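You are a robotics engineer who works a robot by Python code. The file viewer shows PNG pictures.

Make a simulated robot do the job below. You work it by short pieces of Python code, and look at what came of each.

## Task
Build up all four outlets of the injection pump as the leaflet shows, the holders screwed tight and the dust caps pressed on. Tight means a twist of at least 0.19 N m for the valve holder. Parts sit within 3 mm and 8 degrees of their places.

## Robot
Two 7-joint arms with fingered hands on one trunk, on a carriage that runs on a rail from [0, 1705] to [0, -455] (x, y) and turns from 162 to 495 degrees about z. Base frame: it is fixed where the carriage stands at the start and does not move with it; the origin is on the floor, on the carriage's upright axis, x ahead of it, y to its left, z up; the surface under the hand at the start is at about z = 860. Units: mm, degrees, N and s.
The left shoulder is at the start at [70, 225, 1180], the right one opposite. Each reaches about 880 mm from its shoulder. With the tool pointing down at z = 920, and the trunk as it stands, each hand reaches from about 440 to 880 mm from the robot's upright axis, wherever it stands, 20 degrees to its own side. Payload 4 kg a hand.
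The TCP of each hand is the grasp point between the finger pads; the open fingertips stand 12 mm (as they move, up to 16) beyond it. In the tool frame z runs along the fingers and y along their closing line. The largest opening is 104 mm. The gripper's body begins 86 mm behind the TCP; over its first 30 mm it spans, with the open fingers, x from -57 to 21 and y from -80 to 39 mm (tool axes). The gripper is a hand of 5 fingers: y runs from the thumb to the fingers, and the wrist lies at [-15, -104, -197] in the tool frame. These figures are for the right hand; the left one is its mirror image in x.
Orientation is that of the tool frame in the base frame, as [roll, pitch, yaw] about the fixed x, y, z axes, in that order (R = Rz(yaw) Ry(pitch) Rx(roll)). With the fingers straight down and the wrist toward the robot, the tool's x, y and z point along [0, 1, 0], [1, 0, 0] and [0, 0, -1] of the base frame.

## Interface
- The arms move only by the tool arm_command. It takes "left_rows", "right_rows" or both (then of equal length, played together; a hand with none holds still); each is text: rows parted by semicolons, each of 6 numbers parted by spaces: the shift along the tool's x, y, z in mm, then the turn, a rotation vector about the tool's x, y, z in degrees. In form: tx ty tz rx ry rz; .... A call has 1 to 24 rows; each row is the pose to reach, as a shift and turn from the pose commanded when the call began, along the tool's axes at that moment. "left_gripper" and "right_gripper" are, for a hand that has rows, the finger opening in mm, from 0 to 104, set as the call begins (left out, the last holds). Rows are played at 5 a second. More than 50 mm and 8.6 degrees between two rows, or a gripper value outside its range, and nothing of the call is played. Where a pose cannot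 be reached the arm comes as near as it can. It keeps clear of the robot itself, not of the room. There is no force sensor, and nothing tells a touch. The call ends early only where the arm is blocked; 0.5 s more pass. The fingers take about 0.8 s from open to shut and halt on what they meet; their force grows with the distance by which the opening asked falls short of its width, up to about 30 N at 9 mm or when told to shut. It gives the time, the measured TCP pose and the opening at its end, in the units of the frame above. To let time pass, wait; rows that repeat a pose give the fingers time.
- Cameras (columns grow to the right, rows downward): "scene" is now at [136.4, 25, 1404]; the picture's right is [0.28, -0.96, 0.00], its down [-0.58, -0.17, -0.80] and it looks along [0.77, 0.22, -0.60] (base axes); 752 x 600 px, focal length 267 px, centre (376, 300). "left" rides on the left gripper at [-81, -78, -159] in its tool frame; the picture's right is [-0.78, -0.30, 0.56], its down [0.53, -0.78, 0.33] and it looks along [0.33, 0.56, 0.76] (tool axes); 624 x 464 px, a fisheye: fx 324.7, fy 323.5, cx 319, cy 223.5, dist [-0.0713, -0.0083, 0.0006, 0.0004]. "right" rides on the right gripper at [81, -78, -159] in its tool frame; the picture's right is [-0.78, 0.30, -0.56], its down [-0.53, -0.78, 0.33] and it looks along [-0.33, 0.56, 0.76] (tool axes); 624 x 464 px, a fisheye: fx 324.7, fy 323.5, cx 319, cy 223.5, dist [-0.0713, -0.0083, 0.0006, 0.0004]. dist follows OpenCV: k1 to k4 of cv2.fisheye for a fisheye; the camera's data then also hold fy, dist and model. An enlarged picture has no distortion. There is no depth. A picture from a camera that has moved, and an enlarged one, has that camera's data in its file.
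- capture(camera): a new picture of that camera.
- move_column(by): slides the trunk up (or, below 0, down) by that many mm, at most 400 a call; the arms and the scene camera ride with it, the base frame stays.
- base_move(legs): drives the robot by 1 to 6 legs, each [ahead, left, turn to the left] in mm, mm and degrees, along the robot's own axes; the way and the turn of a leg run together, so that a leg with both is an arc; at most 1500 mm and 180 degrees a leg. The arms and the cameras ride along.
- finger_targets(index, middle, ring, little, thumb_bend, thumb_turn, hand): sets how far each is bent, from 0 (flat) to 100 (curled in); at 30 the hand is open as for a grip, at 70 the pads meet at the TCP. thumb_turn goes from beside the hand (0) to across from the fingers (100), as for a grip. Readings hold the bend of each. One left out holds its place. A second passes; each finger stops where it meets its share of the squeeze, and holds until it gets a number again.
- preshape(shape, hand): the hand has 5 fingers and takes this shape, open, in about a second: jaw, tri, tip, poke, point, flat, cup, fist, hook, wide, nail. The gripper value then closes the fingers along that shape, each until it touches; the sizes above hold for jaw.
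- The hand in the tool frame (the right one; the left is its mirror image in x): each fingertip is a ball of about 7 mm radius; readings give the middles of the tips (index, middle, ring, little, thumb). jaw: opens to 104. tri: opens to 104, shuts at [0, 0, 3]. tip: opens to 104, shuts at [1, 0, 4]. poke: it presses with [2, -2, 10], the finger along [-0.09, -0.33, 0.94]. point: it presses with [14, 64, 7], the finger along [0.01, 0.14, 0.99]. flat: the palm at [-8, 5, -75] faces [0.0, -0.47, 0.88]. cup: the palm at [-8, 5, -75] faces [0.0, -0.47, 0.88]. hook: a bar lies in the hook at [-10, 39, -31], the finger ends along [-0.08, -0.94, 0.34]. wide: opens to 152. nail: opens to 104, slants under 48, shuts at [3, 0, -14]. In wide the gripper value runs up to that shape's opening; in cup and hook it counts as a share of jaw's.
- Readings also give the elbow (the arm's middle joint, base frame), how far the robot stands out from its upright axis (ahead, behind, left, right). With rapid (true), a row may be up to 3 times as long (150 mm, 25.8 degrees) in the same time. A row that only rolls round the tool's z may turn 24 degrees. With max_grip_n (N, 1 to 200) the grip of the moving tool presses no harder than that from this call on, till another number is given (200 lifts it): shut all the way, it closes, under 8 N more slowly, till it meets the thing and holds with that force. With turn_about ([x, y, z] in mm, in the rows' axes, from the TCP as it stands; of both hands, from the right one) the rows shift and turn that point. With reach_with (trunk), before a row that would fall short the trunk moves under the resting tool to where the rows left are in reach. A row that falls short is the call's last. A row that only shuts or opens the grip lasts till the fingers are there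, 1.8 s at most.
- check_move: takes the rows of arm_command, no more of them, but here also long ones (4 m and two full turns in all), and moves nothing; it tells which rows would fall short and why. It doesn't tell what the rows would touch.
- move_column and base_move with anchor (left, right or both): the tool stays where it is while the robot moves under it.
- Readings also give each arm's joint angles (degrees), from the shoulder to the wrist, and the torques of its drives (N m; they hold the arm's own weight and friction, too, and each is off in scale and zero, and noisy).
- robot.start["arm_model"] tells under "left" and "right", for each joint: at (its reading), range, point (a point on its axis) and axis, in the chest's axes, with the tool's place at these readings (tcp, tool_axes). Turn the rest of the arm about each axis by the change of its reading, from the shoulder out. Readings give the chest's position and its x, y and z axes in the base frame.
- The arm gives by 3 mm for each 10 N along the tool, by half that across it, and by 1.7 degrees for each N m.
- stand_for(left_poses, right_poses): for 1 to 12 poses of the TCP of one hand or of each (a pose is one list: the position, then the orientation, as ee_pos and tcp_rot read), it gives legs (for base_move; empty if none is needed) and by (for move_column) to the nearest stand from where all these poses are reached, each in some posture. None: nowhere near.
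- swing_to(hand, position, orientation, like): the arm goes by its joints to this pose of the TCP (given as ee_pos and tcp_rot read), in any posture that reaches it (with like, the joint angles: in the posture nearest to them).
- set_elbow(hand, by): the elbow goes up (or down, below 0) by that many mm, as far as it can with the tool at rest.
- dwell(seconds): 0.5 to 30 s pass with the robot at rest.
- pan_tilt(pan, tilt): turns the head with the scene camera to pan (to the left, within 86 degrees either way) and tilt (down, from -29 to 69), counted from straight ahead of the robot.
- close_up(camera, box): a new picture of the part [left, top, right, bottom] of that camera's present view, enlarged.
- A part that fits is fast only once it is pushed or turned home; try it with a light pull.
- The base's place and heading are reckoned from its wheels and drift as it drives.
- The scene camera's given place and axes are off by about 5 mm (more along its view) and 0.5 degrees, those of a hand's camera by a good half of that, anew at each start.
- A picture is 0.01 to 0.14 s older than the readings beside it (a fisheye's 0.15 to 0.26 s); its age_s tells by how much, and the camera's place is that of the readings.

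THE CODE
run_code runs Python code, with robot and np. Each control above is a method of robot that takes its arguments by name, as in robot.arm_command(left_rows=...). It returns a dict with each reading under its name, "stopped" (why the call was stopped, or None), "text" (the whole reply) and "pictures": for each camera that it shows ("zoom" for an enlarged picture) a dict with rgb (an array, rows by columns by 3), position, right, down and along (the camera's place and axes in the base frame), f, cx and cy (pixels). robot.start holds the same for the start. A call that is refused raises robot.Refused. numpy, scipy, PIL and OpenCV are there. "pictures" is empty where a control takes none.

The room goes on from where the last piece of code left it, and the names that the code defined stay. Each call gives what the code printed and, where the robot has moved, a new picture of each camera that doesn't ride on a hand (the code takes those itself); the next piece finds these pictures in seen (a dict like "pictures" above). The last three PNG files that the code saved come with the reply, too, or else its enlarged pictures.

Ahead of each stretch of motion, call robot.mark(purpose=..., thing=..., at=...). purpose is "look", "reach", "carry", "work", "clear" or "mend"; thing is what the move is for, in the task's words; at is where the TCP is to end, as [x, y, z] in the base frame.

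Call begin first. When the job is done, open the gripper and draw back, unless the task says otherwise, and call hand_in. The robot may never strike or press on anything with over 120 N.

Request:
begin()

```text
The code runs in /workdir/runs/start0.
time: 0.0
left_ee_pos: [439.7, 444.4, 1172.1]
left_tcp_rot: [-180.0, 0.0, 90.0]
left_gripper_width: 103.6
left_shape: jaw
left_bend: [30.0, 30.0, 30.0, 30.0, 30.0, 97.0]
left_fingertips: [[-6.4, 57.8, 2.7], [11.1, 58.9, 4.0], [27.5, 60.5, 0.5], [43.4, 56.8, -19.0], [-0.4, -58.9, 1.8]]
left_joint angles: [20.7, 92.1, 13.5, 112.3, 90.8, -86.6, 22.8]
left_joint torques: [9.95, 10.36, 7.87, -1.46, -0.42, 0.82, -0.04]
left_elbow: [81.8, 563.4, 1202.1]
right_ee_pos: [505.2, -18.6, 1168.7]
right_tcp_rot: [-180.0, 0.0, 90.1]
right_gripper_width: 103.7
right_shape: jaw
right_bend: [30.0, 30.0, 30.0, 30.0, 30.0, 97.0]
right_fingertips: [[6.2, 58.3, 2.9], [-11.6, 58.8, 3.9], [-27.7, 58.5, 0.2], [-42.8, 57.0, -18.9], [-0.7, -59.2, 1.7]]
right_joint angles: [99.9, 20.9, -67.5, 107.0, -111.7, 107.9, -102.4]
right_joint torques: [15.22, 1.02, 6.38, -2.47, -0.9, -0.25, 0.04]
right_elbow: [385.5, -328.6, 1241.1]
trunk travel left (down, up): [-675.0, 265.0]
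robot x, y, heading: [1.6, 1.8, 0.0]
stands out: [581.0, 228.0, 1925.0, 675.0]
chest position: [-0.8, -0.4, 1181.5]
chest axes: [[1.0, 0.0, 0.0], [0.0, 1.0, 0.0], [0.0, 0.0, 1.0]]
head pan, tilt: [16.2, 36.8]
at 0 s; pictures: scene
```

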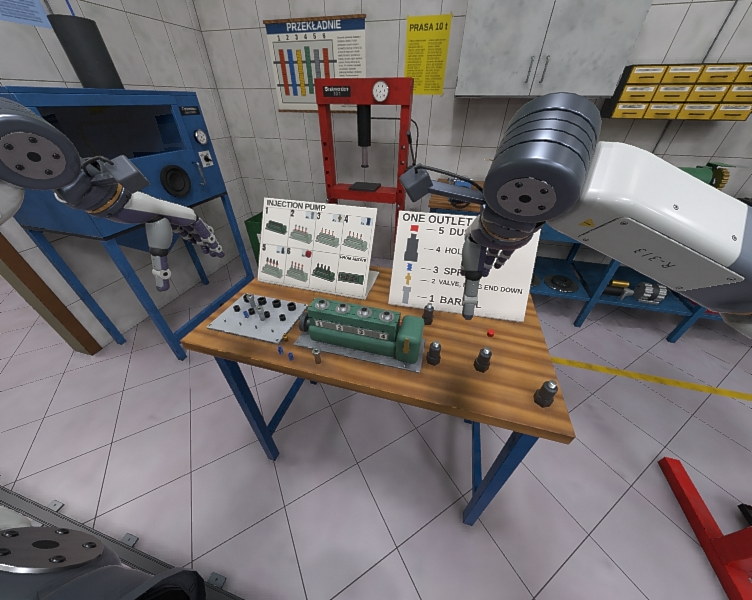

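```python
import numpy as np, cv2, json
from PIL import Image
def save(p,name):
    Image.fromarray(np.asarray(p['rgb']).astype(np.uint8)).save(name)
for i,b in enumerate([[250,190,385,305],[380,200,550,330],[195,280,345,375]]):
    r=robot.close_up(camera='scene',box=b)
    p=r['pictures']['zoom']; save(p,f'z{i}.png')
    print({k:v for k,v in p.items() if k!='rgb'},p['rgb'].shape)
print(robot.start.keys())
print(robot.start['arm_model'])
print({k:v for k,v in robot.start['pictures']['scene'].items() if k!='rgb'})
```

```text
{'position': array([ 136.4,   25. , 1404. ]), 'right': array([ 0.2785, -0.9604,  0.    ]), 'down': array([-0.5751, -0.1668, -0.8009]), 'along': array([ 0.7692,  0.223 , -0.5988]), 'f': 1393.1, 'cx': 681.2, 'cy': 573.9, 'age_s': 0.034} (600, 752, 3)
{'position': array([ 136.4,   25. , 1404. ]), 'right': array([ 0.2785, -0.9604,  0.    ]), 'down': array([-0.5751, -0.1668, -0.8009]), 'along': array([ 0.7692,  0.223 , -0.5988]), 'f': 1181.2, 'cx': -17.7, 'cy': 454.8, 'age_s': 0.034} (600, 752, 3)
{'position': array([ 136.4,   25. , 1404. ]), 'right': array([ 0.2785, -0.9604,  0.    ]), 'down': array([-0.5751, -0.1668, -0.8009]), 'along': array([ 0.7692,  0.223 , -0.5988]), 'f': 1338.6, 'cx': 907.4, 'cy': 162.1, 'age_s': 0.034} (600, 752, 3)
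dict_keys(['stopped', 'text', 'time', 'left_ee_pos', 'left_tcp_rot', 'left_gripper_width', 'left_shape', 'left_bend', 'left_fingertips', 'left_joint angles', 'left_joint torques', 'left_elbow', 'right_ee_pos', 'right_tcp_rot', 'right_gripper_width', 'right_shape', 'right_bend', 'right_fingertips', 'right_joint angles', 'right_joint torques', 'right_elbow', 'trunk travel left (down, up)', 'robot x, y, heading', 'stands out', 'chest position', 'chest axes', 'head pan, tilt', 'pictures', 'arm_model'])
{'left': {'at': [20.66, 92.11, 13.45, 112.25, 90.78, -86.56, 22.77], 'range': [[-66.0, 170.0], [-23.0, 147.0], [-147.0, 147.0], [2.0, 144.0], [-164.0, 164.0], [-115.0, 115.0], [-172.0, 172.0]], 'point': [[70.0, 155.0, 0.0], [70.0, 225.0, 0.0], [68.6, 326.9, 3.5], [82.1, 564.6, 22.9], [167.1, 543.5, 79.6], [334.9, 459.4, 189.7], [368.0, 459.4, 145.8]], 'axis': [[0.0, -1.0, 0.0], [0.9357, 0.0, 0.3529], [0.013, -0.9993, -0.0344], [0.5606, 0.0358, -0.8273], [-0.7712, 0.3863, -0.5059], [-0.3091, -0.9221, -0.233], [-0.6018, 0.0, 0.7986]], 'slides': [False, False, False, False, False, False, False], 'tcp': [439.4, 444.4, -7.5], 'tool_axes': [[0.0, 1.0, 0.0001], [1.0, 0.0, 0.0], [0.0, 0.0001, -1.0]]}, 'right': {'at': [99.86, 20.87, -67.46, 107.03, -111.67, 107.9, -102.35], 'range': [[-66.0, 170.0], [-23.0, 147.0], [-147.0, 147.0], [2.0, 144.0], [-164.0, 164.0], [-115.0, 115.0], [-172.0, 172.0]], 'point': [[70.0, -155.0, 0.0], [70.0, -225.0, 0.0], [163.9, -261.3, 16.3], [388.1, -328.9, 63.1], [404.9, -235.5, 106.4], [400.1, -33.2, 186.5], [433.2, -33.2, 142.6]], 'axis': [[0.0, -1.0, 0.0], [0.1714, 0.0, -0.9852], [0.9205, -0.3563, 0.1601], [-0.2928, -0.3582, 0.8865], [-0.0224, 0.9295, 0.3682], [-0.7802, 0.214, -0.5878], [0.6018, 0.0002, -0.7987]], 'slides': [False, False, False, False,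 False, False, False], 'tcp': [504.5, -18.2, -10.7], 'tool_axes': [[0.0, 1.0, 0.0002], [1.0, 0.0, 0.0], [0.0, 0.0002, -1.0]]}}
{'position': array([ 136.4,   25. , 1404. ]), 'right': array([ 0.2785, -0.9604,  0.    ]), 'down': array([-0.5751, -0.1668, -0.8009]), 'along': array([ 0.7692,  0.223 , -0.5988]), 'f': 267.0, 'cx': 376.0, 'cy': 300.0, 'age_s': 0.034}
at 0 s; pictures: z0.png, z1.png, z2.png
```

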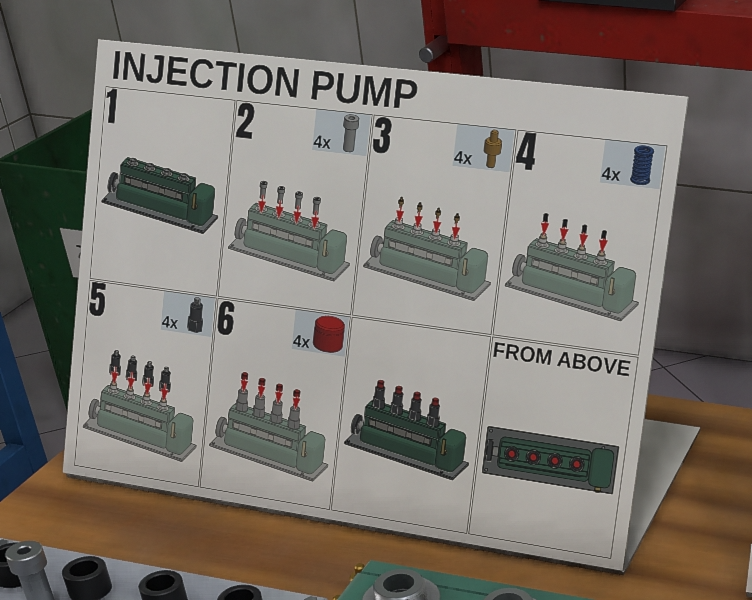

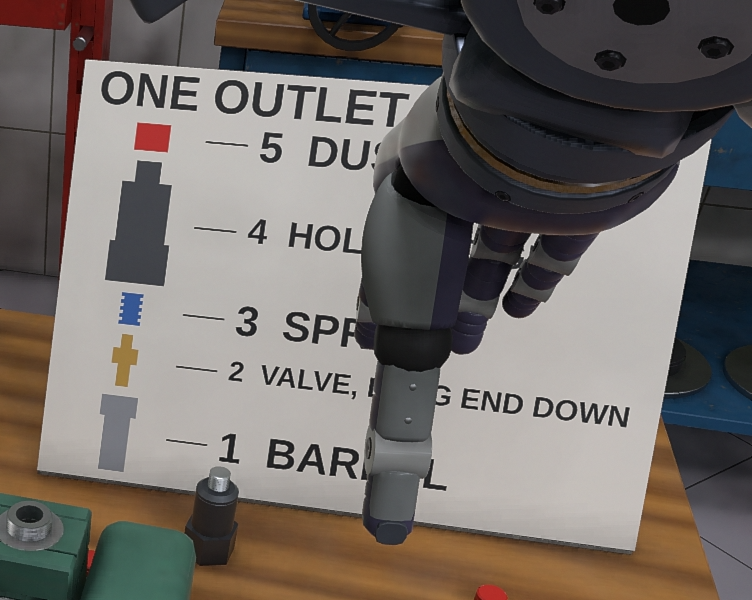

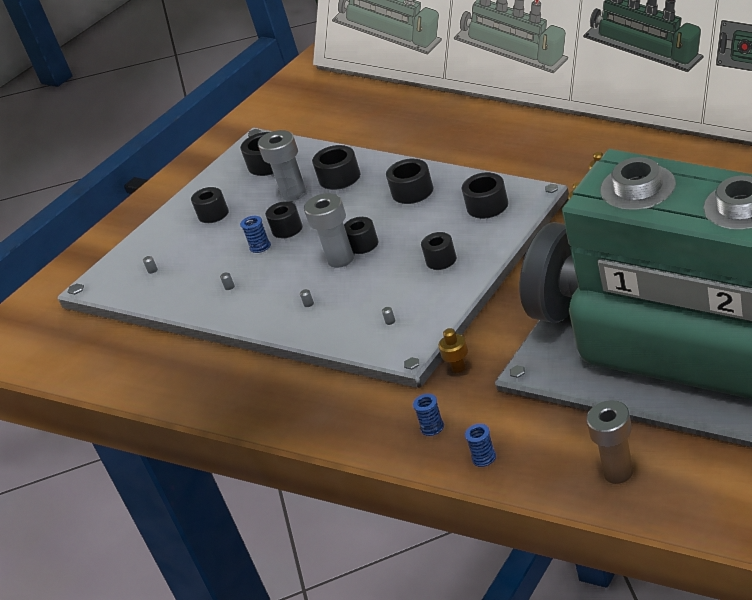

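```python
for i,b in enumerate([[285,275,425,385],[405,290,565,420],[170,230,600,460]]):
    r=robot.close_up(camera='scene',box=b)
    p=r['pictures']['zoom']; save(p,f'z{i}.png')
```

```text
at 0 s; pictures: z0.png, z1.png, z2.png
```

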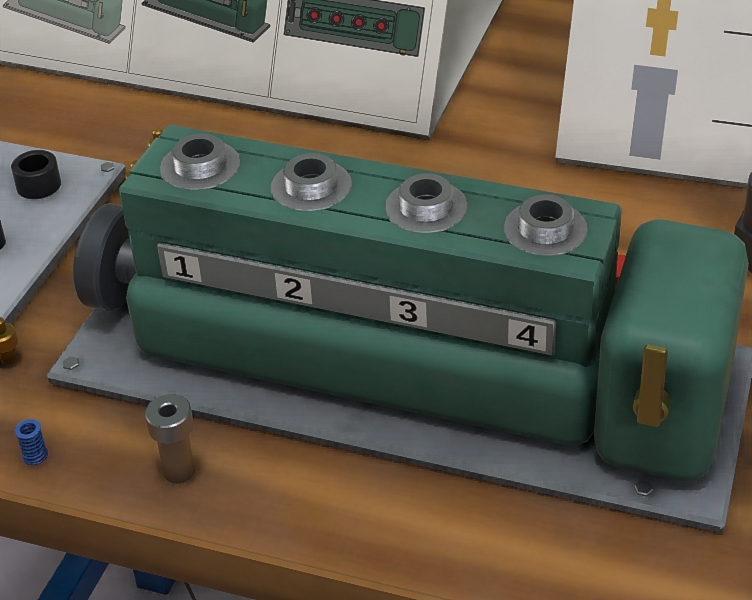

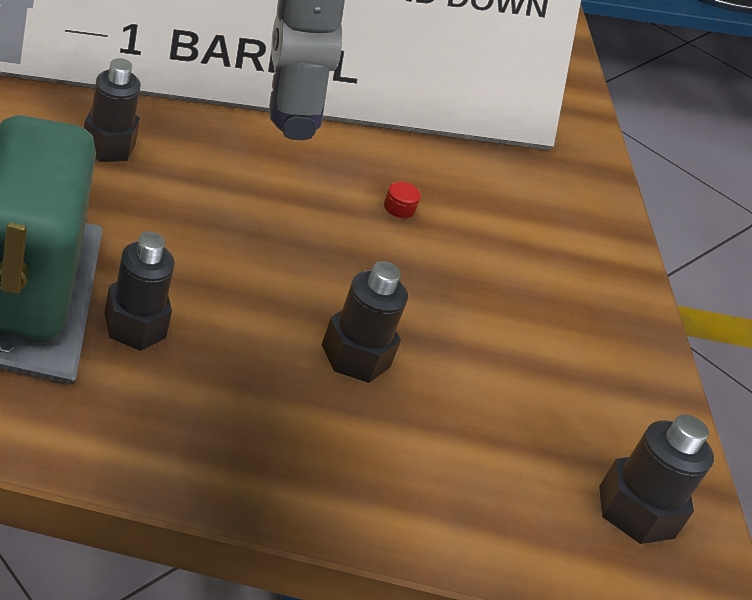

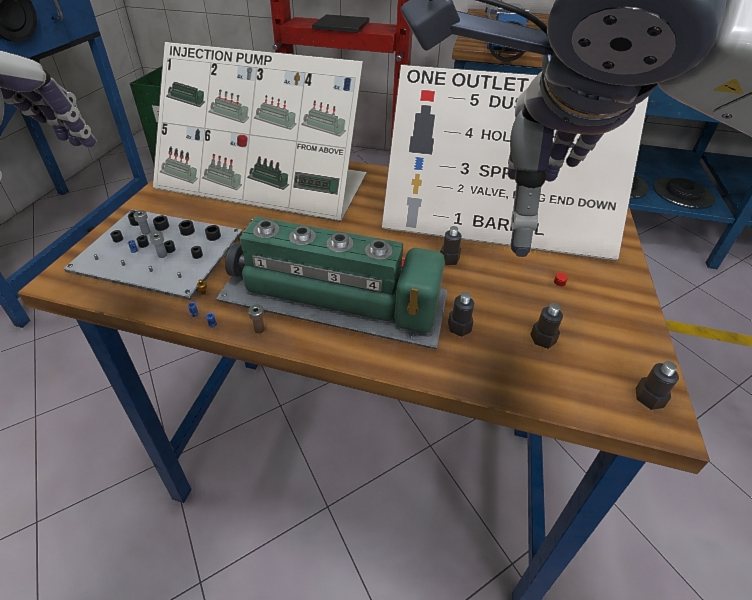

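```python
for c in ['left','right']:
    r=robot.capture(camera=c)
    p=r['pictures'][c]; save(p,f'{c}.png')
    print({k:v for k,v in p.items() if k!='rgb'},p['rgb'].shape)
```

```text
{'position': array([ 361.3,  363.1, 1332.8]), 'right': array([-0.2966, -0.776 , -0.5566]), 'down': array([-0.7761,  0.5355, -0.3331]), 'along': array([ 0.5565,  0.3332, -0.7611]), 'f': 324.7, 'cx': 319.0, 'cy': 223.5, 'fy': 323.5, 'dist': array([-0.0713, -0.0083,  0.0006,  0.0004]), 'model': 'fisheye', 'age_s': 0.189} (464, 624, 3)
{'position': array([ 426.9,   62.8, 1330.5]), 'right': array([ 0.297 , -0.7763,  0.556 ]), 'down': array([-0.7761, -0.5355, -0.333 ]), 'along': array([ 0.5562, -0.3326, -0.7616]), 'f': 324.7, 'cx': 319.0, 'cy': 223.5, 'fy': 323.5, 'dist': array([-0.0713, -0.0083,  0.0006,  0.0004]), 'model': 'fisheye', 'age_s': 0.25} (464, 624, 3)
at 0 s; pictures: left.png, right.png
```

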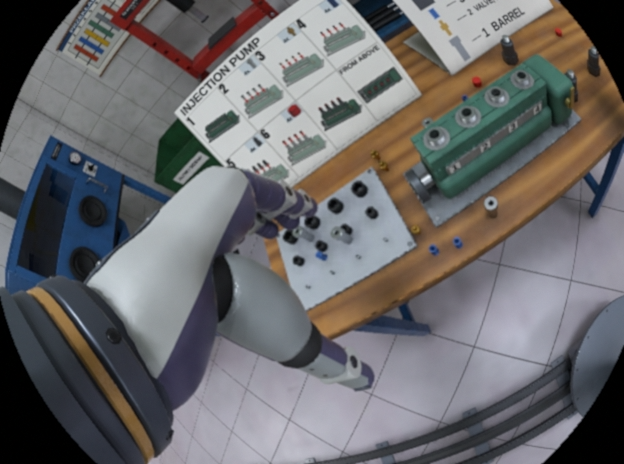

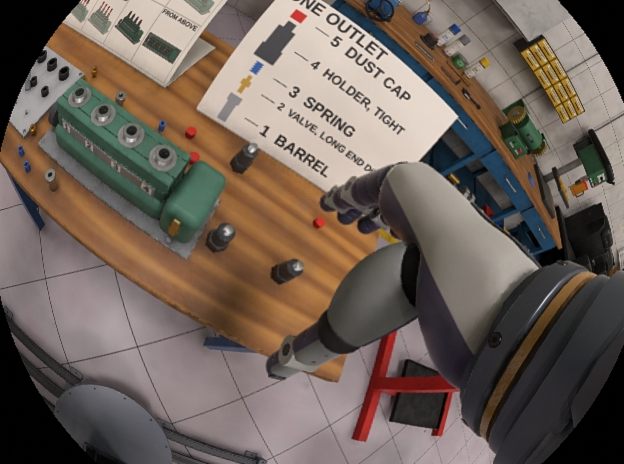

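```python
Z={}
def zoom(cam,b,name):
    r=robot.close_up(camera=cam,box=b)
    p=r['pictures']['zoom']; save(p,f'{name}.png'); Z[name]=p
    return p
zoom('right',[0,40,140,200],'r0')
zoom('right',[90,70,290,220],'r1')
zoom('left',[330,100,480,260],'l0')
for k in Z: print(k,{a:v for a,v in Z[k].items() if a!='rgb'},Z[k]['rgb'].shape)
```

```text
r0 {'position': array([ 426.9,   62.8, 1330.5]), 'right': array([ 0.297 , -0.7763,  0.556 ]), 'down': array([-0.7761, -0.5355, -0.333 ]), 'along': array([ 0.5562, -0.3326, -0.7616]), 'f': 302.8, 'cx': 649.1, 'cy': 649.1, 'age_s': 0.25} (624, 624, 3)
r1 {'position': array([ 426.9,   62.8, 1330.5]), 'right': array([ 0.297 , -0.7763,  0.556 ]), 'down': array([-0.7761, -0.5355, -0.333 ]), 'along': array([ 0.5562, -0.3326, -0.7616]), 'f': 641.3, 'cx': 681.4, 'cy': 544.6, 'age_s': 0.25} (624, 624, 3)
l0 {'position': array([ 361.3,  363.1, 1332.8]), 'right': array([-0.2966, -0.776 , -0.5566]), 'down': array([-0.7761,  0.5355, -0.3331]), 'along': array([ 0.5565,  0.3332, -0.7611]), 'f': 1063.7, 'cx': -24.0, 'cy': 488.9, 'age_s': 0.189} (624, 624, 3)
at 0 s; pictures: r0.png, r1.png, l0.png
```

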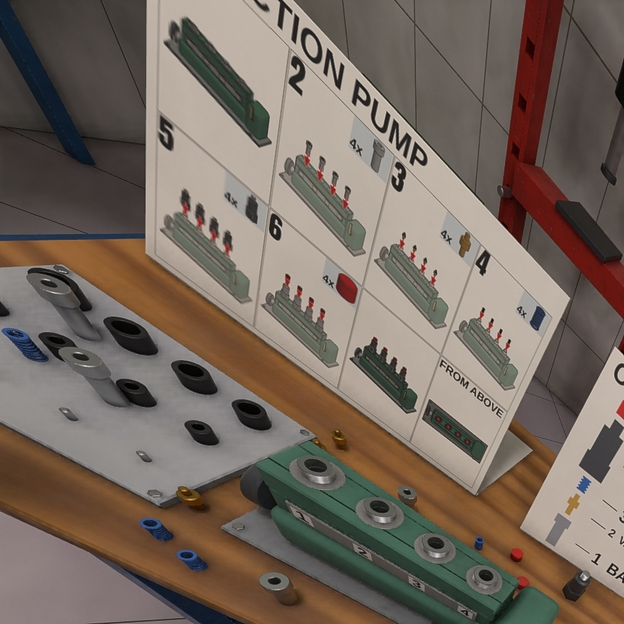

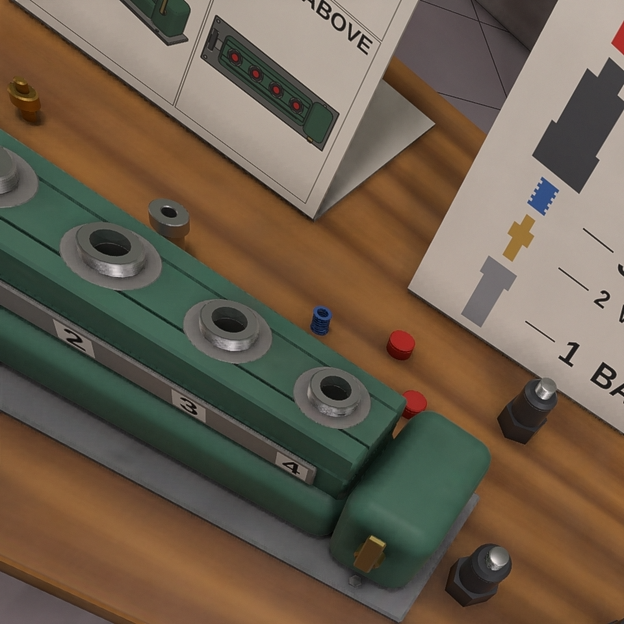

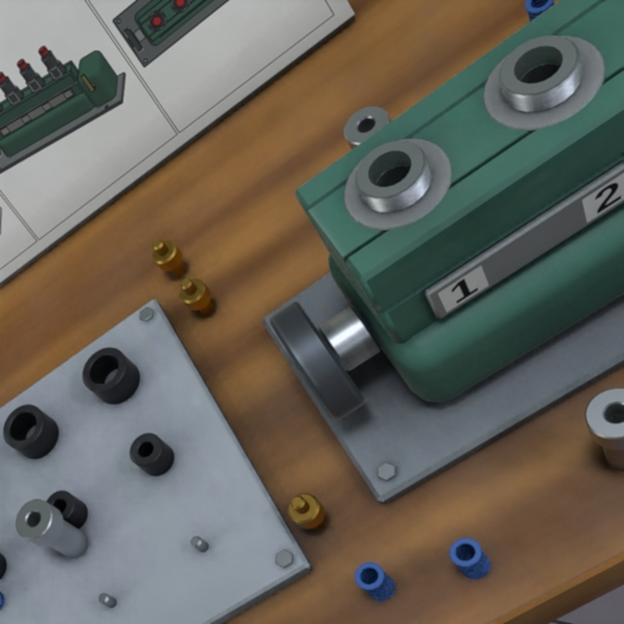

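```python
zoom('left',[420,20,620,140],'l1')
zoom('right',[230,170,390,390],'r2')
zoom('left',[260,170,420,310],'l2')
```

```text
at 0 s; pictures: l1.png, r2.png, l2.png
```

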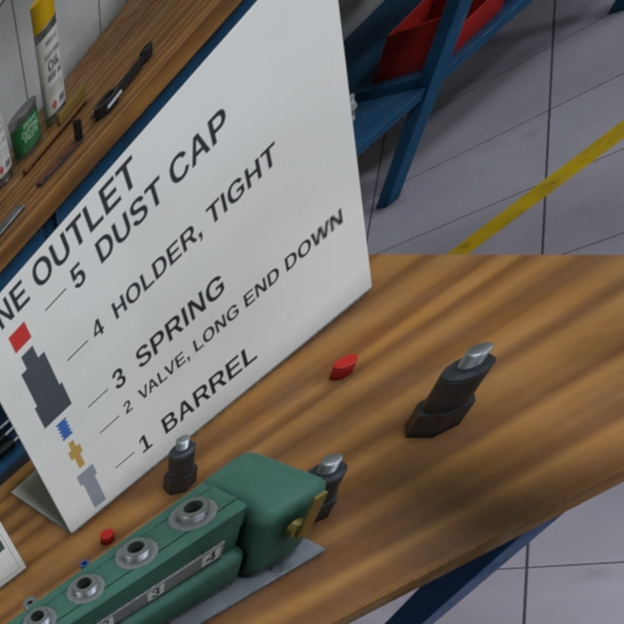

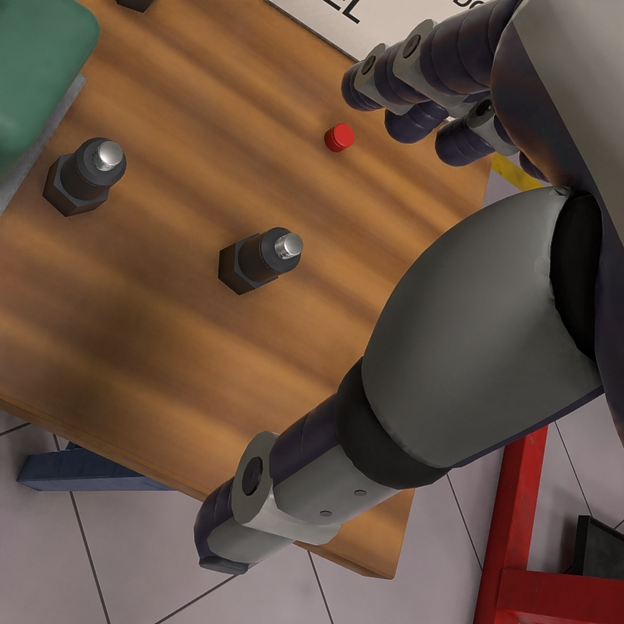

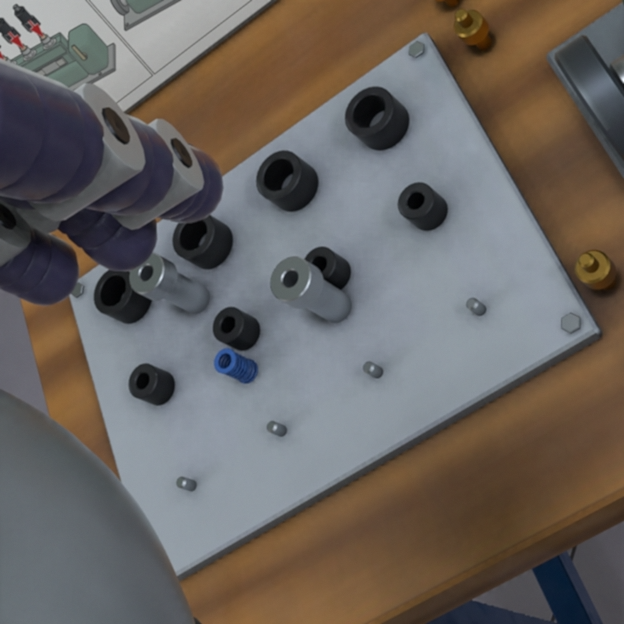

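```python
from scipy.spatial.transform import Rotation as Rot
def ray(p,u,v):
    x=(u-p['cx'])/p['f']; y=(v-p['cy'])/p.get('fy',p['f'])
    if p.get('model')=='fisheye':
        td=np.hypot(x,y); k=p['dist']; t=td
        for _ in range(30):
            t=td/(1+k[0]*t**2+k[1]*t**4+k[2]*t**6+k[3]*t**8)
        s=np.sin(t)/max(td,1e-9)
        d=x*s*np.array(p['right'])+y*s*np.array(p['down'])+np.cos(t)*np.array(p['along'])
    else:
        d=x*np.array(p['right'])+y*np.array(p['down'])+np.array(p['along'])
    return np.array(p['position'],float),d/np.linalg.norm(d)
def proj(p,X):
    d=np.array(X,float)-p['position']
    x,y,z=d@p['right'],d@p['down'],d@p['along']
    if p.get('model')=='fisheye':
        r=np.hypot(x,y); t=np.arctan2(r,z); k=p['dist']
        td=t*(1+k[0]*t**2+k[1]*t**4+k[2]*t**6+k[3]*t**8)
        return np.array([p['cx']+p['f']*td*x/max(r,1e-9),p['cy']+p['fy']*td*y/max(r,1e-9)])
    return np.array([p['cx']+p['f']*x/z,p['cy']+p.get('fy',p['f'])*y/z])
def onz(p,u,v,z):
    o,d=ray(p,u,v); return o+d*(z-o[2])/d[2]
def tri(*obs):
    A=np.zeros((3,3));b=np.zeros(3);rs=[]
    for p,u,v in obs:
        o,d=ray(p,u,v); M=np.eye(3)-np.outer(d,d); A+=M;b+=M@o; rs.append((o,M))
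    X=np.linalg.solve(A,b)
    return X.round(1),[round(float(np.linalg.norm(M@(X-o))),1) for o,M in rs]
zoom('scene',[285,275,425,385],'s0'); zoom('scene',[195,280,345,375],'s1'); zoom('scene',[405,290,565,420],'s2')
s0,s1,s2=Z['s0'],Z['s1'],Z['s2']
r0,r1,r2,l0,l1,l2=[Z[k] for k in ['r0','r1','r2','l0','l1','l2']]
print('o1',tri((s0,198,148),(r0,315,465),(l0,390,168)))
print('o2',tri((s0,310,168),(r0,380,507),(r1,110,242),(l0,539,66)))
print('o3',tri((s0,426,189),(r1,228,319),(l1,135,548)))
print('o4',tri((s0,546,211),(r1,335,387),(l1,192,508)))
print('plate bolt',tri((s1,517,371),(l0,387,471),(r0,240,527)))
print('tray bolt',tri((s1,411,363),(l0,285,558),(r0,155,494)))
print('tray bolt2',tri((s1,551,187),(l0,147,314),(r0,306,432)))
print('barrel front',tri((s1,608,414),(r0,274,581)))
print('barrel tray2',tri((s1,324,204),(r0,80,357),(l2,290,277)))
print('barrel tray1',tri((s1,276,139),(r0,48,285),(l2,147,272)))
print('barrel back',tri((r1,169,211),(l0,367,124)))
print('spring f1',tri((s1,426,400),(r0,151,523),(l0,369,575)))
print('spring f2',tri((s1,478,430),(r0,186,554),(l0,465,551)))
print('spring tray',tri((s1,251,220),(l2,225,359)))
print('valve f',tri((s1,450,331),(l0,298,502)))
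print('valve b',tri((r1,21,83),(l0,160,246)))
print('hold1',tri((s2,151,241),(r2,109,153),(l1,333,461)))
print('hold2',tri((s2,385,271),(r2,290,244),(l1,481,350)))
print('hold3',tri((s2,120,65),(r1,547,385),(l1,184,439)))
print('cap r',tri((s2,403,192),(r2,341,134),(l1,347,360)))
print('cap b',tri((r1,401,341),(l1,108,533)))
```

```text
o1 (array([630.1, 312.6, 985.3]), [2.3, 2.6, 1.6])
o2 (array([631.3, 254.6, 984.7]), [2.6, 2.0, 2.1, 2.8])
o3 (array([629.8, 197.2, 985.4]), [1.4, 2.6, 1.9])
o4 (array([630. , 139.6, 985.4]), [1.4, 2.9, 2.1])
plate bolt (array([581. , 376.2, 867.6]), [2.6, 2.1, 3.0])
tray bolt (array([568.5, 434.6, 869.7]), [2.5, 1.9, 2.6])
tray bolt2 (array([732.8, 434.9, 870.7]), [3.8, 2.3, 3.5])
barrel front (array([541.3, 299.6, 896.8]), [0.4, 0.4])
barrel tray2 (array([635.3, 525.8, 911.5]), [2.3, 2.0, 1.6])
barrel tray1 (array([682.7, 593.3, 911.7]), [3.0, 1.7, 1.7])
barrel back (array([722.2, 295. , 905.3]), [1.9, 1.9])
spring f1 (array([538.8, 405.3, 878.9]), [1.6, 2.8, 2.2])
spring f2 (array([527.2, 367.6, 880.2]), [1.3, 3.0, 2.3])
spring tray (array([625.8, 576.1, 895.4]), [1.4, 1.4])
valve f (array([576.8, 412.8, 892. ]), [0.3, 0.3])
valve b (array([752.9, 407.2, 886.9]), [1.6, 1.6])
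hold1 (array([619.8,  11.3, 931.5]), [0.8, 3.6, 3.3])
hold2 (array([ 629.7, -105.4,  933.7]), [0.6, 3.3, 2.8])
hold3 (array([765.9,  45.3, 934.3]), [1.7, 2.6, 1.5])
cap r (array([ 754.6, -132.7,  883.7]), [1.5, 2.6, 1.4])
cap b (array([762.5, 151.1, 879.7]), [1.4, 1.4])
at 0 s; pictures: s0.png, s1.png, s2.png
```

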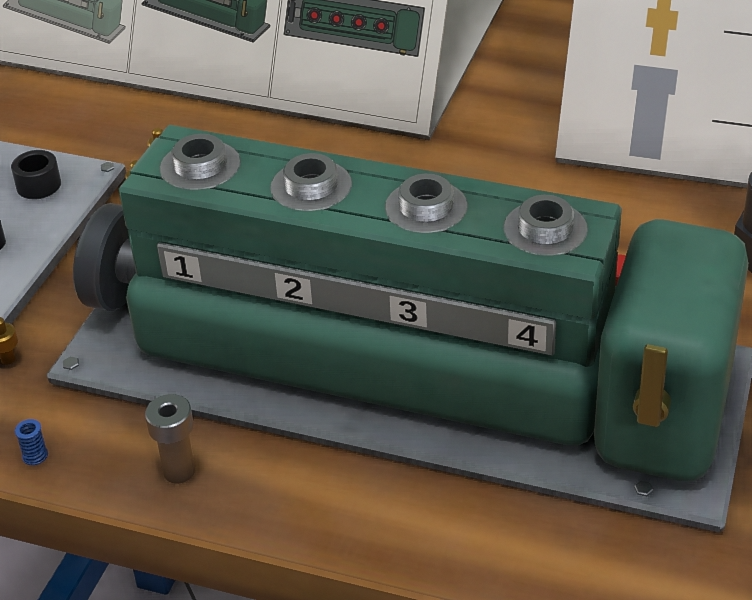

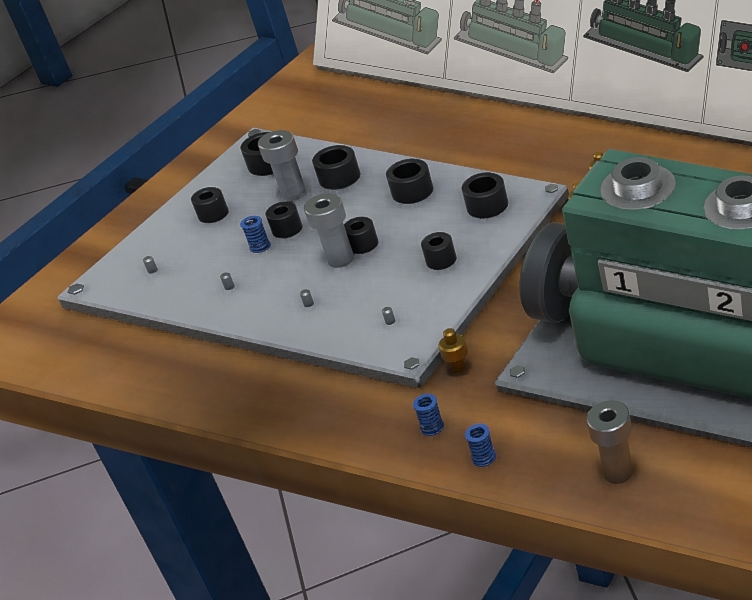

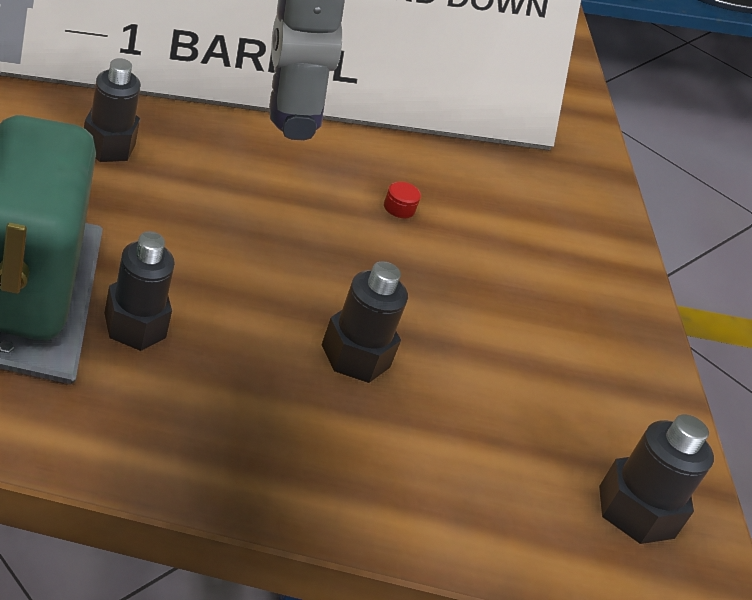

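```python
def zoom_at(cam,X,half,name,base=None):
    if base is None: base=robot.capture(camera=cam)['pictures'][cam]
    u,v=proj(base,X)
    asp=752/600 if cam=='scene' else 1
    return zoom(cam,[float(u-half*asp),float(v-half),float(u+half*asp),float(v+half)],name)
S0=robot.capture(camera='scene')['pictures']['scene']
L0=robot.capture(camera='left')['pictures']['left']
R0=robot.capture(camera='right')['pictures']['right']
zoom('right',[205,0,335,130],'a')
zoom_at('scene',[550,350,880],25,'b',S0)
zoom_at('scene',[630,280,985],20,'c',S0)
for k in 'abc': print(Z[k]['f'],Z[k]['rgb'].shape)
```

```text
960.6 (624, 624, 3)
3202.5 (600, 752, 3)
4005.2 (600, 752, 3)
at 0 s; pictures: a.png, b.png, c.png
```

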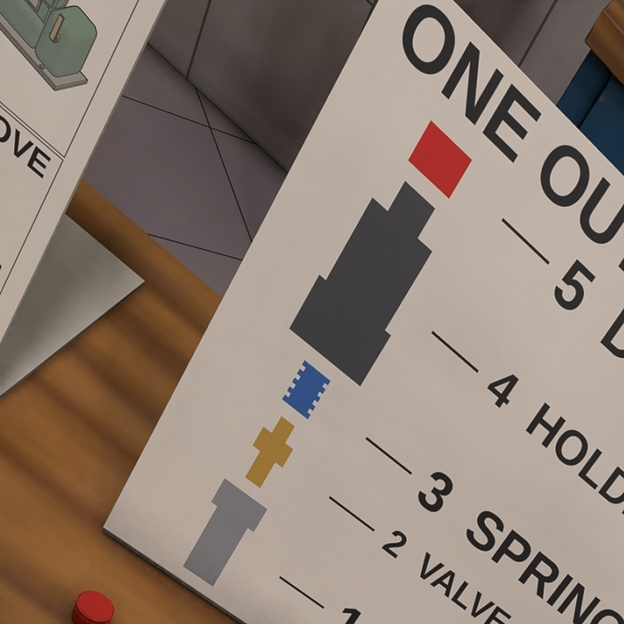

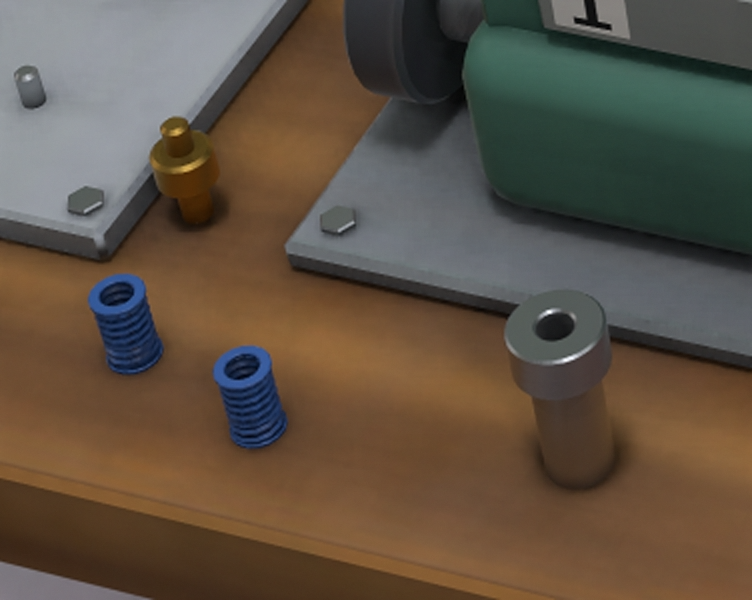

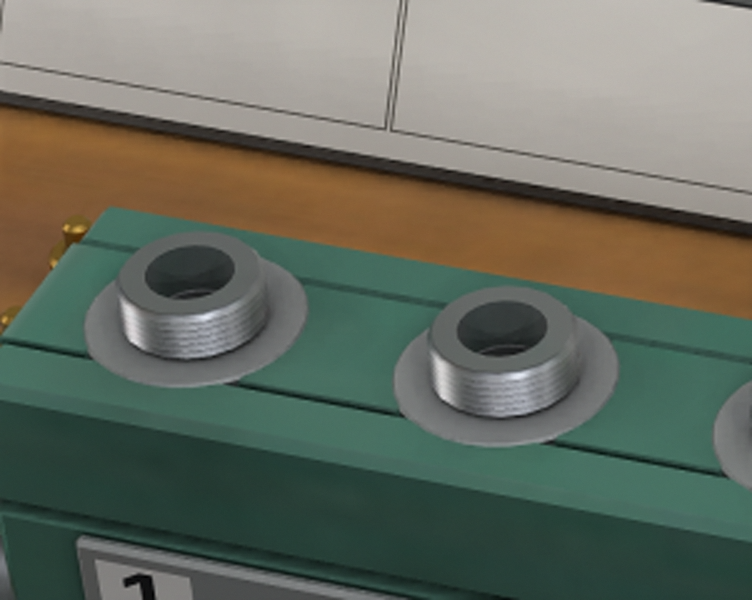

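```python
r=robot.capture(camera='left'); print(r['text']); print([k for k in r])
zoom('scene',[0,100,250,320],'a')
zoom('scene',[390,80,640,330],'b')
print('leaflet L bottom right',tri((s0,429,135),(r1,316,218),(l0,353,15)))
print('leaflet R bottom left',tri((s0,557,157),(r1,409,289),(l1,72,529)))
print('leaflet R bottom right',tri((s2,554,145),(l1,370,286)))
print('pump top corner back-left',tri((s0,165,126),(l0,297,191)))
for nm,(p,u,v,z) in dict(backright=(s0,620,204,975),frontright=(s0,592,281,970),frontleft=(s0,121,187,970),backleft=(s0,165,126,975),cap2=(r1,413,400,874),springb=(r1,321,313,880),valveb2=(l0,188,286,888),valveb1=(l0,160,246,888),hold4=(s2,688,427,932),tableFL=(S0,181,341,860),tableFR=(S0,575,437,860)).items():
    print(nm,onz(p,u,v,z).round(1))
```

```text
taken
['stopped', 'text', 'taken', 'pictures']
leaflet L bottom right (array([823.2, 259.9, 865.7]), [3.4, 3.6, 1.9])
leaflet R bottom left (array([816. , 175.6, 873.7]), [3.8, 2.0, 2.1])
leaflet R bottom right (array([ 837.4, -231.7,  874.3]), [0.1, 0.1])
pump top corner back-left (array([649.2, 342. , 979.2]), [1.3, 1.3])
backright [655.5 111.2 975. ]
frontright [605.  112.9 970. ]
frontleft [607.1 346.6 970. ]
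backleft [652.3 345.  975. ]
cap2 [728.3 118.9 874. ]
springb [743.2 203.1 880. ]
valveb2 [716.4 405.1 888. ]
valveb1 [749.8 406.8 888. ]
hold4 [ 569.  -233.6  932. ]
tableFL [496.3 702.4 860. ]
tableFR [ 503.7 -286.6  860. ]
at 0 s; pictures: a.png, b.png
```

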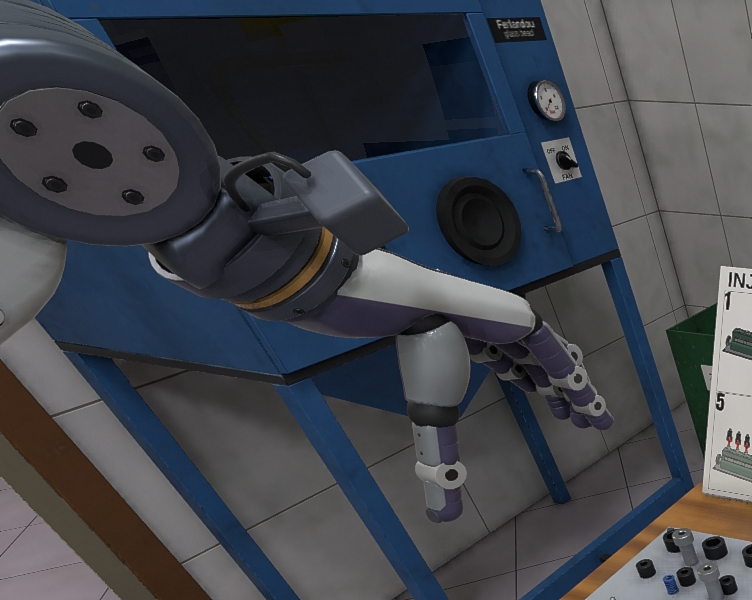

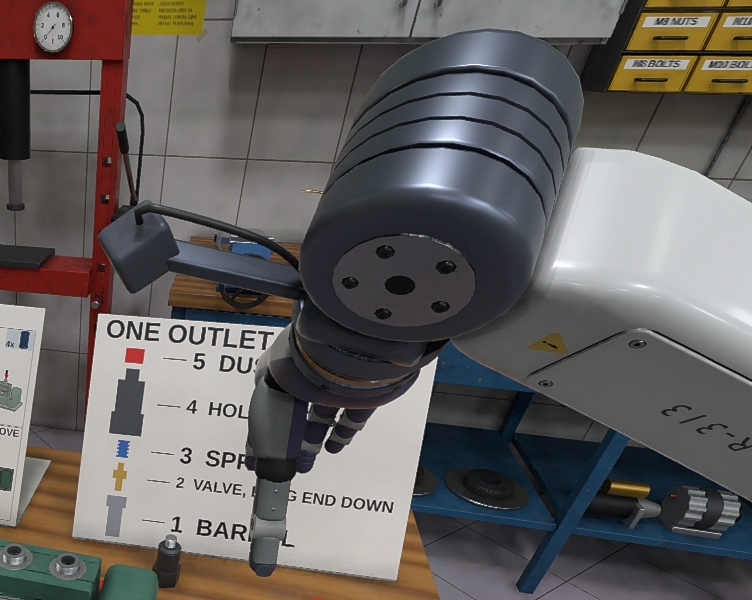

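```python
a=Z['a']
def ony(p,u,v,y):
    o,d=ray(p,u,v); return o+d*(y-o[1])/d[1]
T0=np.array([439.7,444.4,1172.1])
for nm,(u,v,dy) in dict(thumbtip=(445,520,0),thumbback=(416,470,0),thumbback2=(412,425,0),thumbbase=(398,340,0),heel=(300,327,15),ring=(240,308,15),ring2=(170,280,15),wrist=(130,243,15),knuckle=(530,298,-6),pip=(580,350,-6),dip=(605,400,-6),tip=(605,425,-6),cam=(365,254,-81),cam2=(408,230,-81)).items():
    P=ony(a,u,v,444.4+dy)-T0; print(nm,'tool y,z',round(P[0]),round(-P[2]))
print('cabinet foot',onz(S0,183,358,0))
def pose(p,yaw): return list(map(float,p))+[180.,0.,float(yaw)]
LP=[pose([683,593,905],90),pose([541,300,895],90),pose([722,295,895],45),pose([743,203,876],40),pose([630,140,1010],75),pose([750,407,880],75)]
RP=[pose([630,312,1035],70),pose([630,312,1035],170),pose([569,-234,910],90),pose([766,45,910],100),pose([728,119,868],160),pose([762,151,868],140)]
print(robot.stand_for(left_poses=LP,right_poses=RP)['text'])
```

```text
thumbtip tool y,z -64 9
thumbback tool y,z -64 -25
thumbback2 tool y,z -54 -47
thumbbase tool y,z -39 -89
heel tool y,z -69 -105
ring tool y,z -86 -120
ring2 tool y,z -103 -138
wrist tool y,z -107 -153
knuckle tool y,z 40 -87
pip tool y,z 61 -46
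dip tool y,z 65 -8
tip tool y,z 58 7
cam tool y,z -86 -151
cam2 tool y,z -65 -155
cabinet foot [ 941.17764649 1625.59775178    0.        ]
legs: None
by: None
at 0 s; pictures: scene
```

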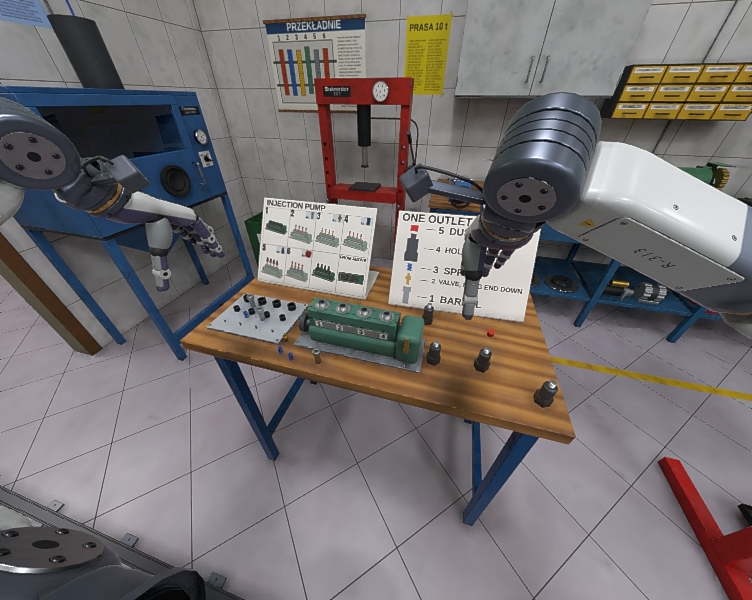

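```python
from scipy.optimize import least_squares
AM=robot.start['arm_model']
def fk(hand,q,chest=np.zeros(3),Rc=np.eye(3),full=False):
    m=AM[hand]; R=np.eye(3); t=np.zeros(3); pts=[];axs=[]
    for i in range(7):
        p=np.array(m['point'][i]); ax=np.array(m['axis'][i]); ax=ax/np.linalg.norm(ax)
        pts.append(chest+Rc@(R@p+t)); axs.append(Rc@R@ax)
        Ri=Rot.from_rotvec(ax*np.radians(q[i]-m['at'][i])).as_matrix()
        t=R@(p-Ri@p)+t; R=R@Ri
    P=chest+Rc@(R@np.array(m['tcp'])+t); RT=Rc@R@np.array(m['tool_axes']).T
    return (P,RT,pts,axs) if full else (P,RT)
def Ryaw(yaw): return Rot.from_euler('xyz',[180,0,yaw],degrees=True).as_matrix()
def wristdist(hand,P,R,y0,zc=1181.5,head=0):
    s=1 if hand=='left' else -1
    sh=Rot.from_euler('z',head,degrees=True).apply([70,225*s,0])+[0,y0,zc]
    W=np.array(P)+R@np.array([15*s,-104,-197]); return np.linalg.norm(W-sh)
m=AM['left'];pt=np.array(m['point'])
print(np.linalg.norm(pt[3]-pt[1]),np.linalg.norm(pt[5]-pt[3]),np.linalg.norm(pt[5]-pt[1]))
for e in [2,10,20,30,40]:
    q=list(m['at']);q[3]=e; _,_,pts,_=fk('left',q,full=True); print(e,np.linalg.norm(pts[5]-pts[1]))
for y0 in [0,120,220]:
  for zc in [1181,1100]:
    print(y0,zc,[round(wristdist('left',p[:3],Ryaw(p[5]),y0,zc)) for p in LP],[round(wristdist('right',p[:3],Ryaw(p[5]),y0,zc)) for p in RP])
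```

```text
340.58622990367655 320.6198995695682 401.3744635623945
2 660.5943141596447
10 660.9694092566904
20 656.9153275101498
30 647.8664119749923
40 633.891730640892
0 1181 [642, 388, 615, 631, 466, 633] [724, 706, 403, 646, 690, 708]
0 1100 [637, 378, 609, 622, 478, 625] [734, 717, 396, 642, 682, 699]
120 1181 [578, 379, 597, 629, 492, 602] [635, 640, 427, 612, 658, 668]
120 1100 [573, 368, 590, 620, 503, 593] [647, 652, 420, 608, 649, 659]
220 1181 [540, 399, 599, 645, 534, 593] [571, 598, 470, 601, 647, 651]
220 1100 [534, 389, 593, 637, 544, 584] [584, 610, 464, 596, 638, 641]
at 0 s; pictures: none, as the robot has not moved
```

```python
LOG=[]
def st(r,hands=('left','right')):
    global ST
    ST=r; LOG.append({k:v for k,v in r.items() if k not in('pictures','text')})
    print('t',r['time'],'stopped',r['stopped'],'chest',r['chest position'])
    for h in hands:
        print(h,r[h+'_ee_pos'],r[h+'_tcp_rot'],'w',r[h+'_gripper_width'],'q',r[h+'_joint angles'],'elb',r[h+'_elbow'])
# keep sharp tiles of the start views for calibration
robot.mark(purpose='reach',thing='barrel (stand in front of the pump)',at=[440,664,1172])
r=robot.base_move(legs=[[0,220,0]]); st(r); print(r['robot x, y, heading'])
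for c in ['left','right']:
    p=robot.capture(camera=c)['pictures'][c]; save(p,f'{c}.png'); Z[c+'1']=p
    print({k:v for k,v in p.items() if k in('position','along')})
```

```text
t 2.4 stopped None chest [0.1, 220.7, 1181.1]
left [440.9, 664.1, 1172.8] [-180.0, 0.0, 89.9] w 103.6 q [20.7, 92.1, 13.5, 112.2, 90.8, -86.6, 22.8] elb [83.8, 788.1, 1204.6]
right [505.3, 200.9, 1169.7] [-180.0, 0.0, 90.0] w 103.7 q [99.9, 20.9, -67.5, 107.0, -111.7, 107.9, -102.4] elb [386.6, -107.1, 1245.7]
[-1.0, 220.1, 0.1]
{'position': array([ 361.9,  582.5, 1331.8]), 'along': array([ 0.5561,  0.3336, -0.7613])}
{'position': array([ 426.6,  282.1, 1329.1]), 'along': array([ 0.5558, -0.3342, -0.7612])}
at 2 s; pictures: scene, left.png, right.png
```

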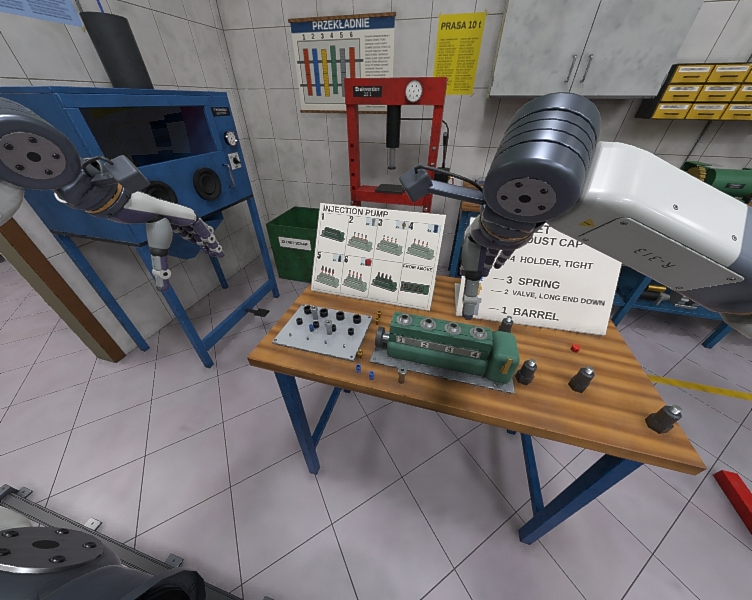

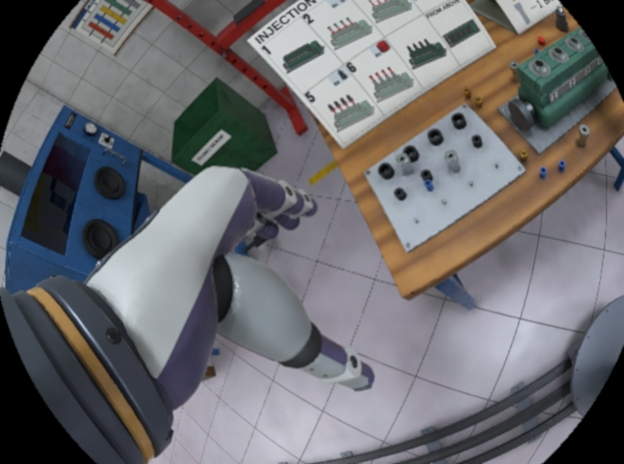

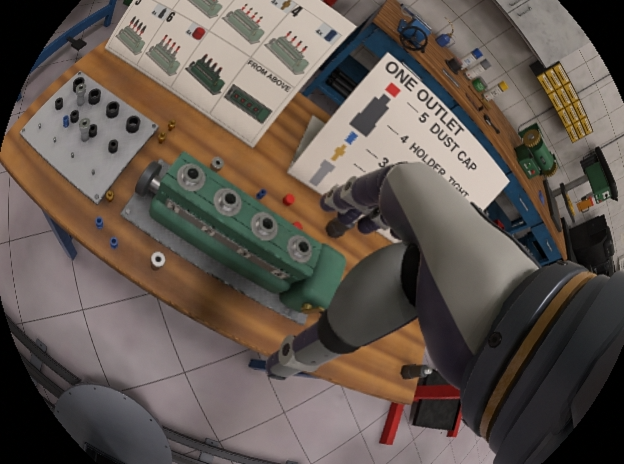

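```python
from scipy.ndimage import map_coordinates, gaussian_filter
def projN(p,X):
    d=np.asarray(X,float)-p['position']
    x,y,z=d@p['right'],d@p['down'],d@p['along']
    if p.get('model')=='fisheye':
        r=np.maximum(np.hypot(x,y),1e-9); t=np.arctan2(r,z); k=p['dist']
        td=t*(1+k[0]*t**2+k[1]*t**4+k[2]*t**6+k[3]*t**8)
        return np.stack([p['cx']+p['f']*td*x/r,p['cy']+p['fy']*td*y/r],-1)
    return np.stack([p['cx']+p['f']*x/z,p['cy']+p.get('fy',p['f'])*y/z],-1)
def circ(C,r,n=72,a0=0,a1=360,ax=None):
    a=np.radians(np.linspace(a0,a1,n,endpoint=False))
    e1,e2=np.array([1.,0,0]),np.array([0,1.,0])
    if ax is not None:
        ax=np.array(ax,float);ax/=np.linalg.norm(ax); e1=e1-ax*(e1@ax);e1/=np.linalg.norm(e1);e2=np.cross(ax,e1)
    return np.array(C,float)+r*(np.outer(np.cos(a),e1)+np.outer(np.sin(a),e2))
def overlay(p,curves,name=None,dots=True):
    im=np.ascontiguousarray(p['rgb']).astype(np.uint8).copy()
    cols=[(255,0,0),(0,255,0),(0,160,255),(255,255,0),(255,0,255),(0,255,255)]
    for i,c in enumerate(curves):
        uv=projN(p,c) if np.shape(c)[-1]==3 else np.array(c)
        for u,v in np.atleast_2d(uv):
            if abs(u)<5000 and abs(v)<5000: cv2.circle(im,(int(round(u*16)),int(round(v*16))),12,cols[i%6],-1,cv2.LINE_AA,4)
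    if name: Image.fromarray(im).save(name)
    return im
def cap(c): return robot.capture(camera=c)['pictures'][c]
S1=cap('scene');L1=Z['left1'];R1=Z['right1']
zoom_at('right',[630,280,985],45,'a',R1)
zoom_at('left',[630,280,985],45,'b',L1)
zoom_at('scene',[630,226,985],48,'c',S1)
for k in 'abc':
    print(Z[k]['f'],Z[k]['cx'],Z[k]['cy'])
    overlay(Z[k],[circ([630,y,985],r,24) for y in (312.6,254.8,197.2,139.6) for r in (8,13)],k+'.png')
```

```text
1852.4 981.3 536.9
374.7 -179.8 803.5
1668.8 -37.4 154.4
at 2 s; pictures: a.png, b.png, c.png
```

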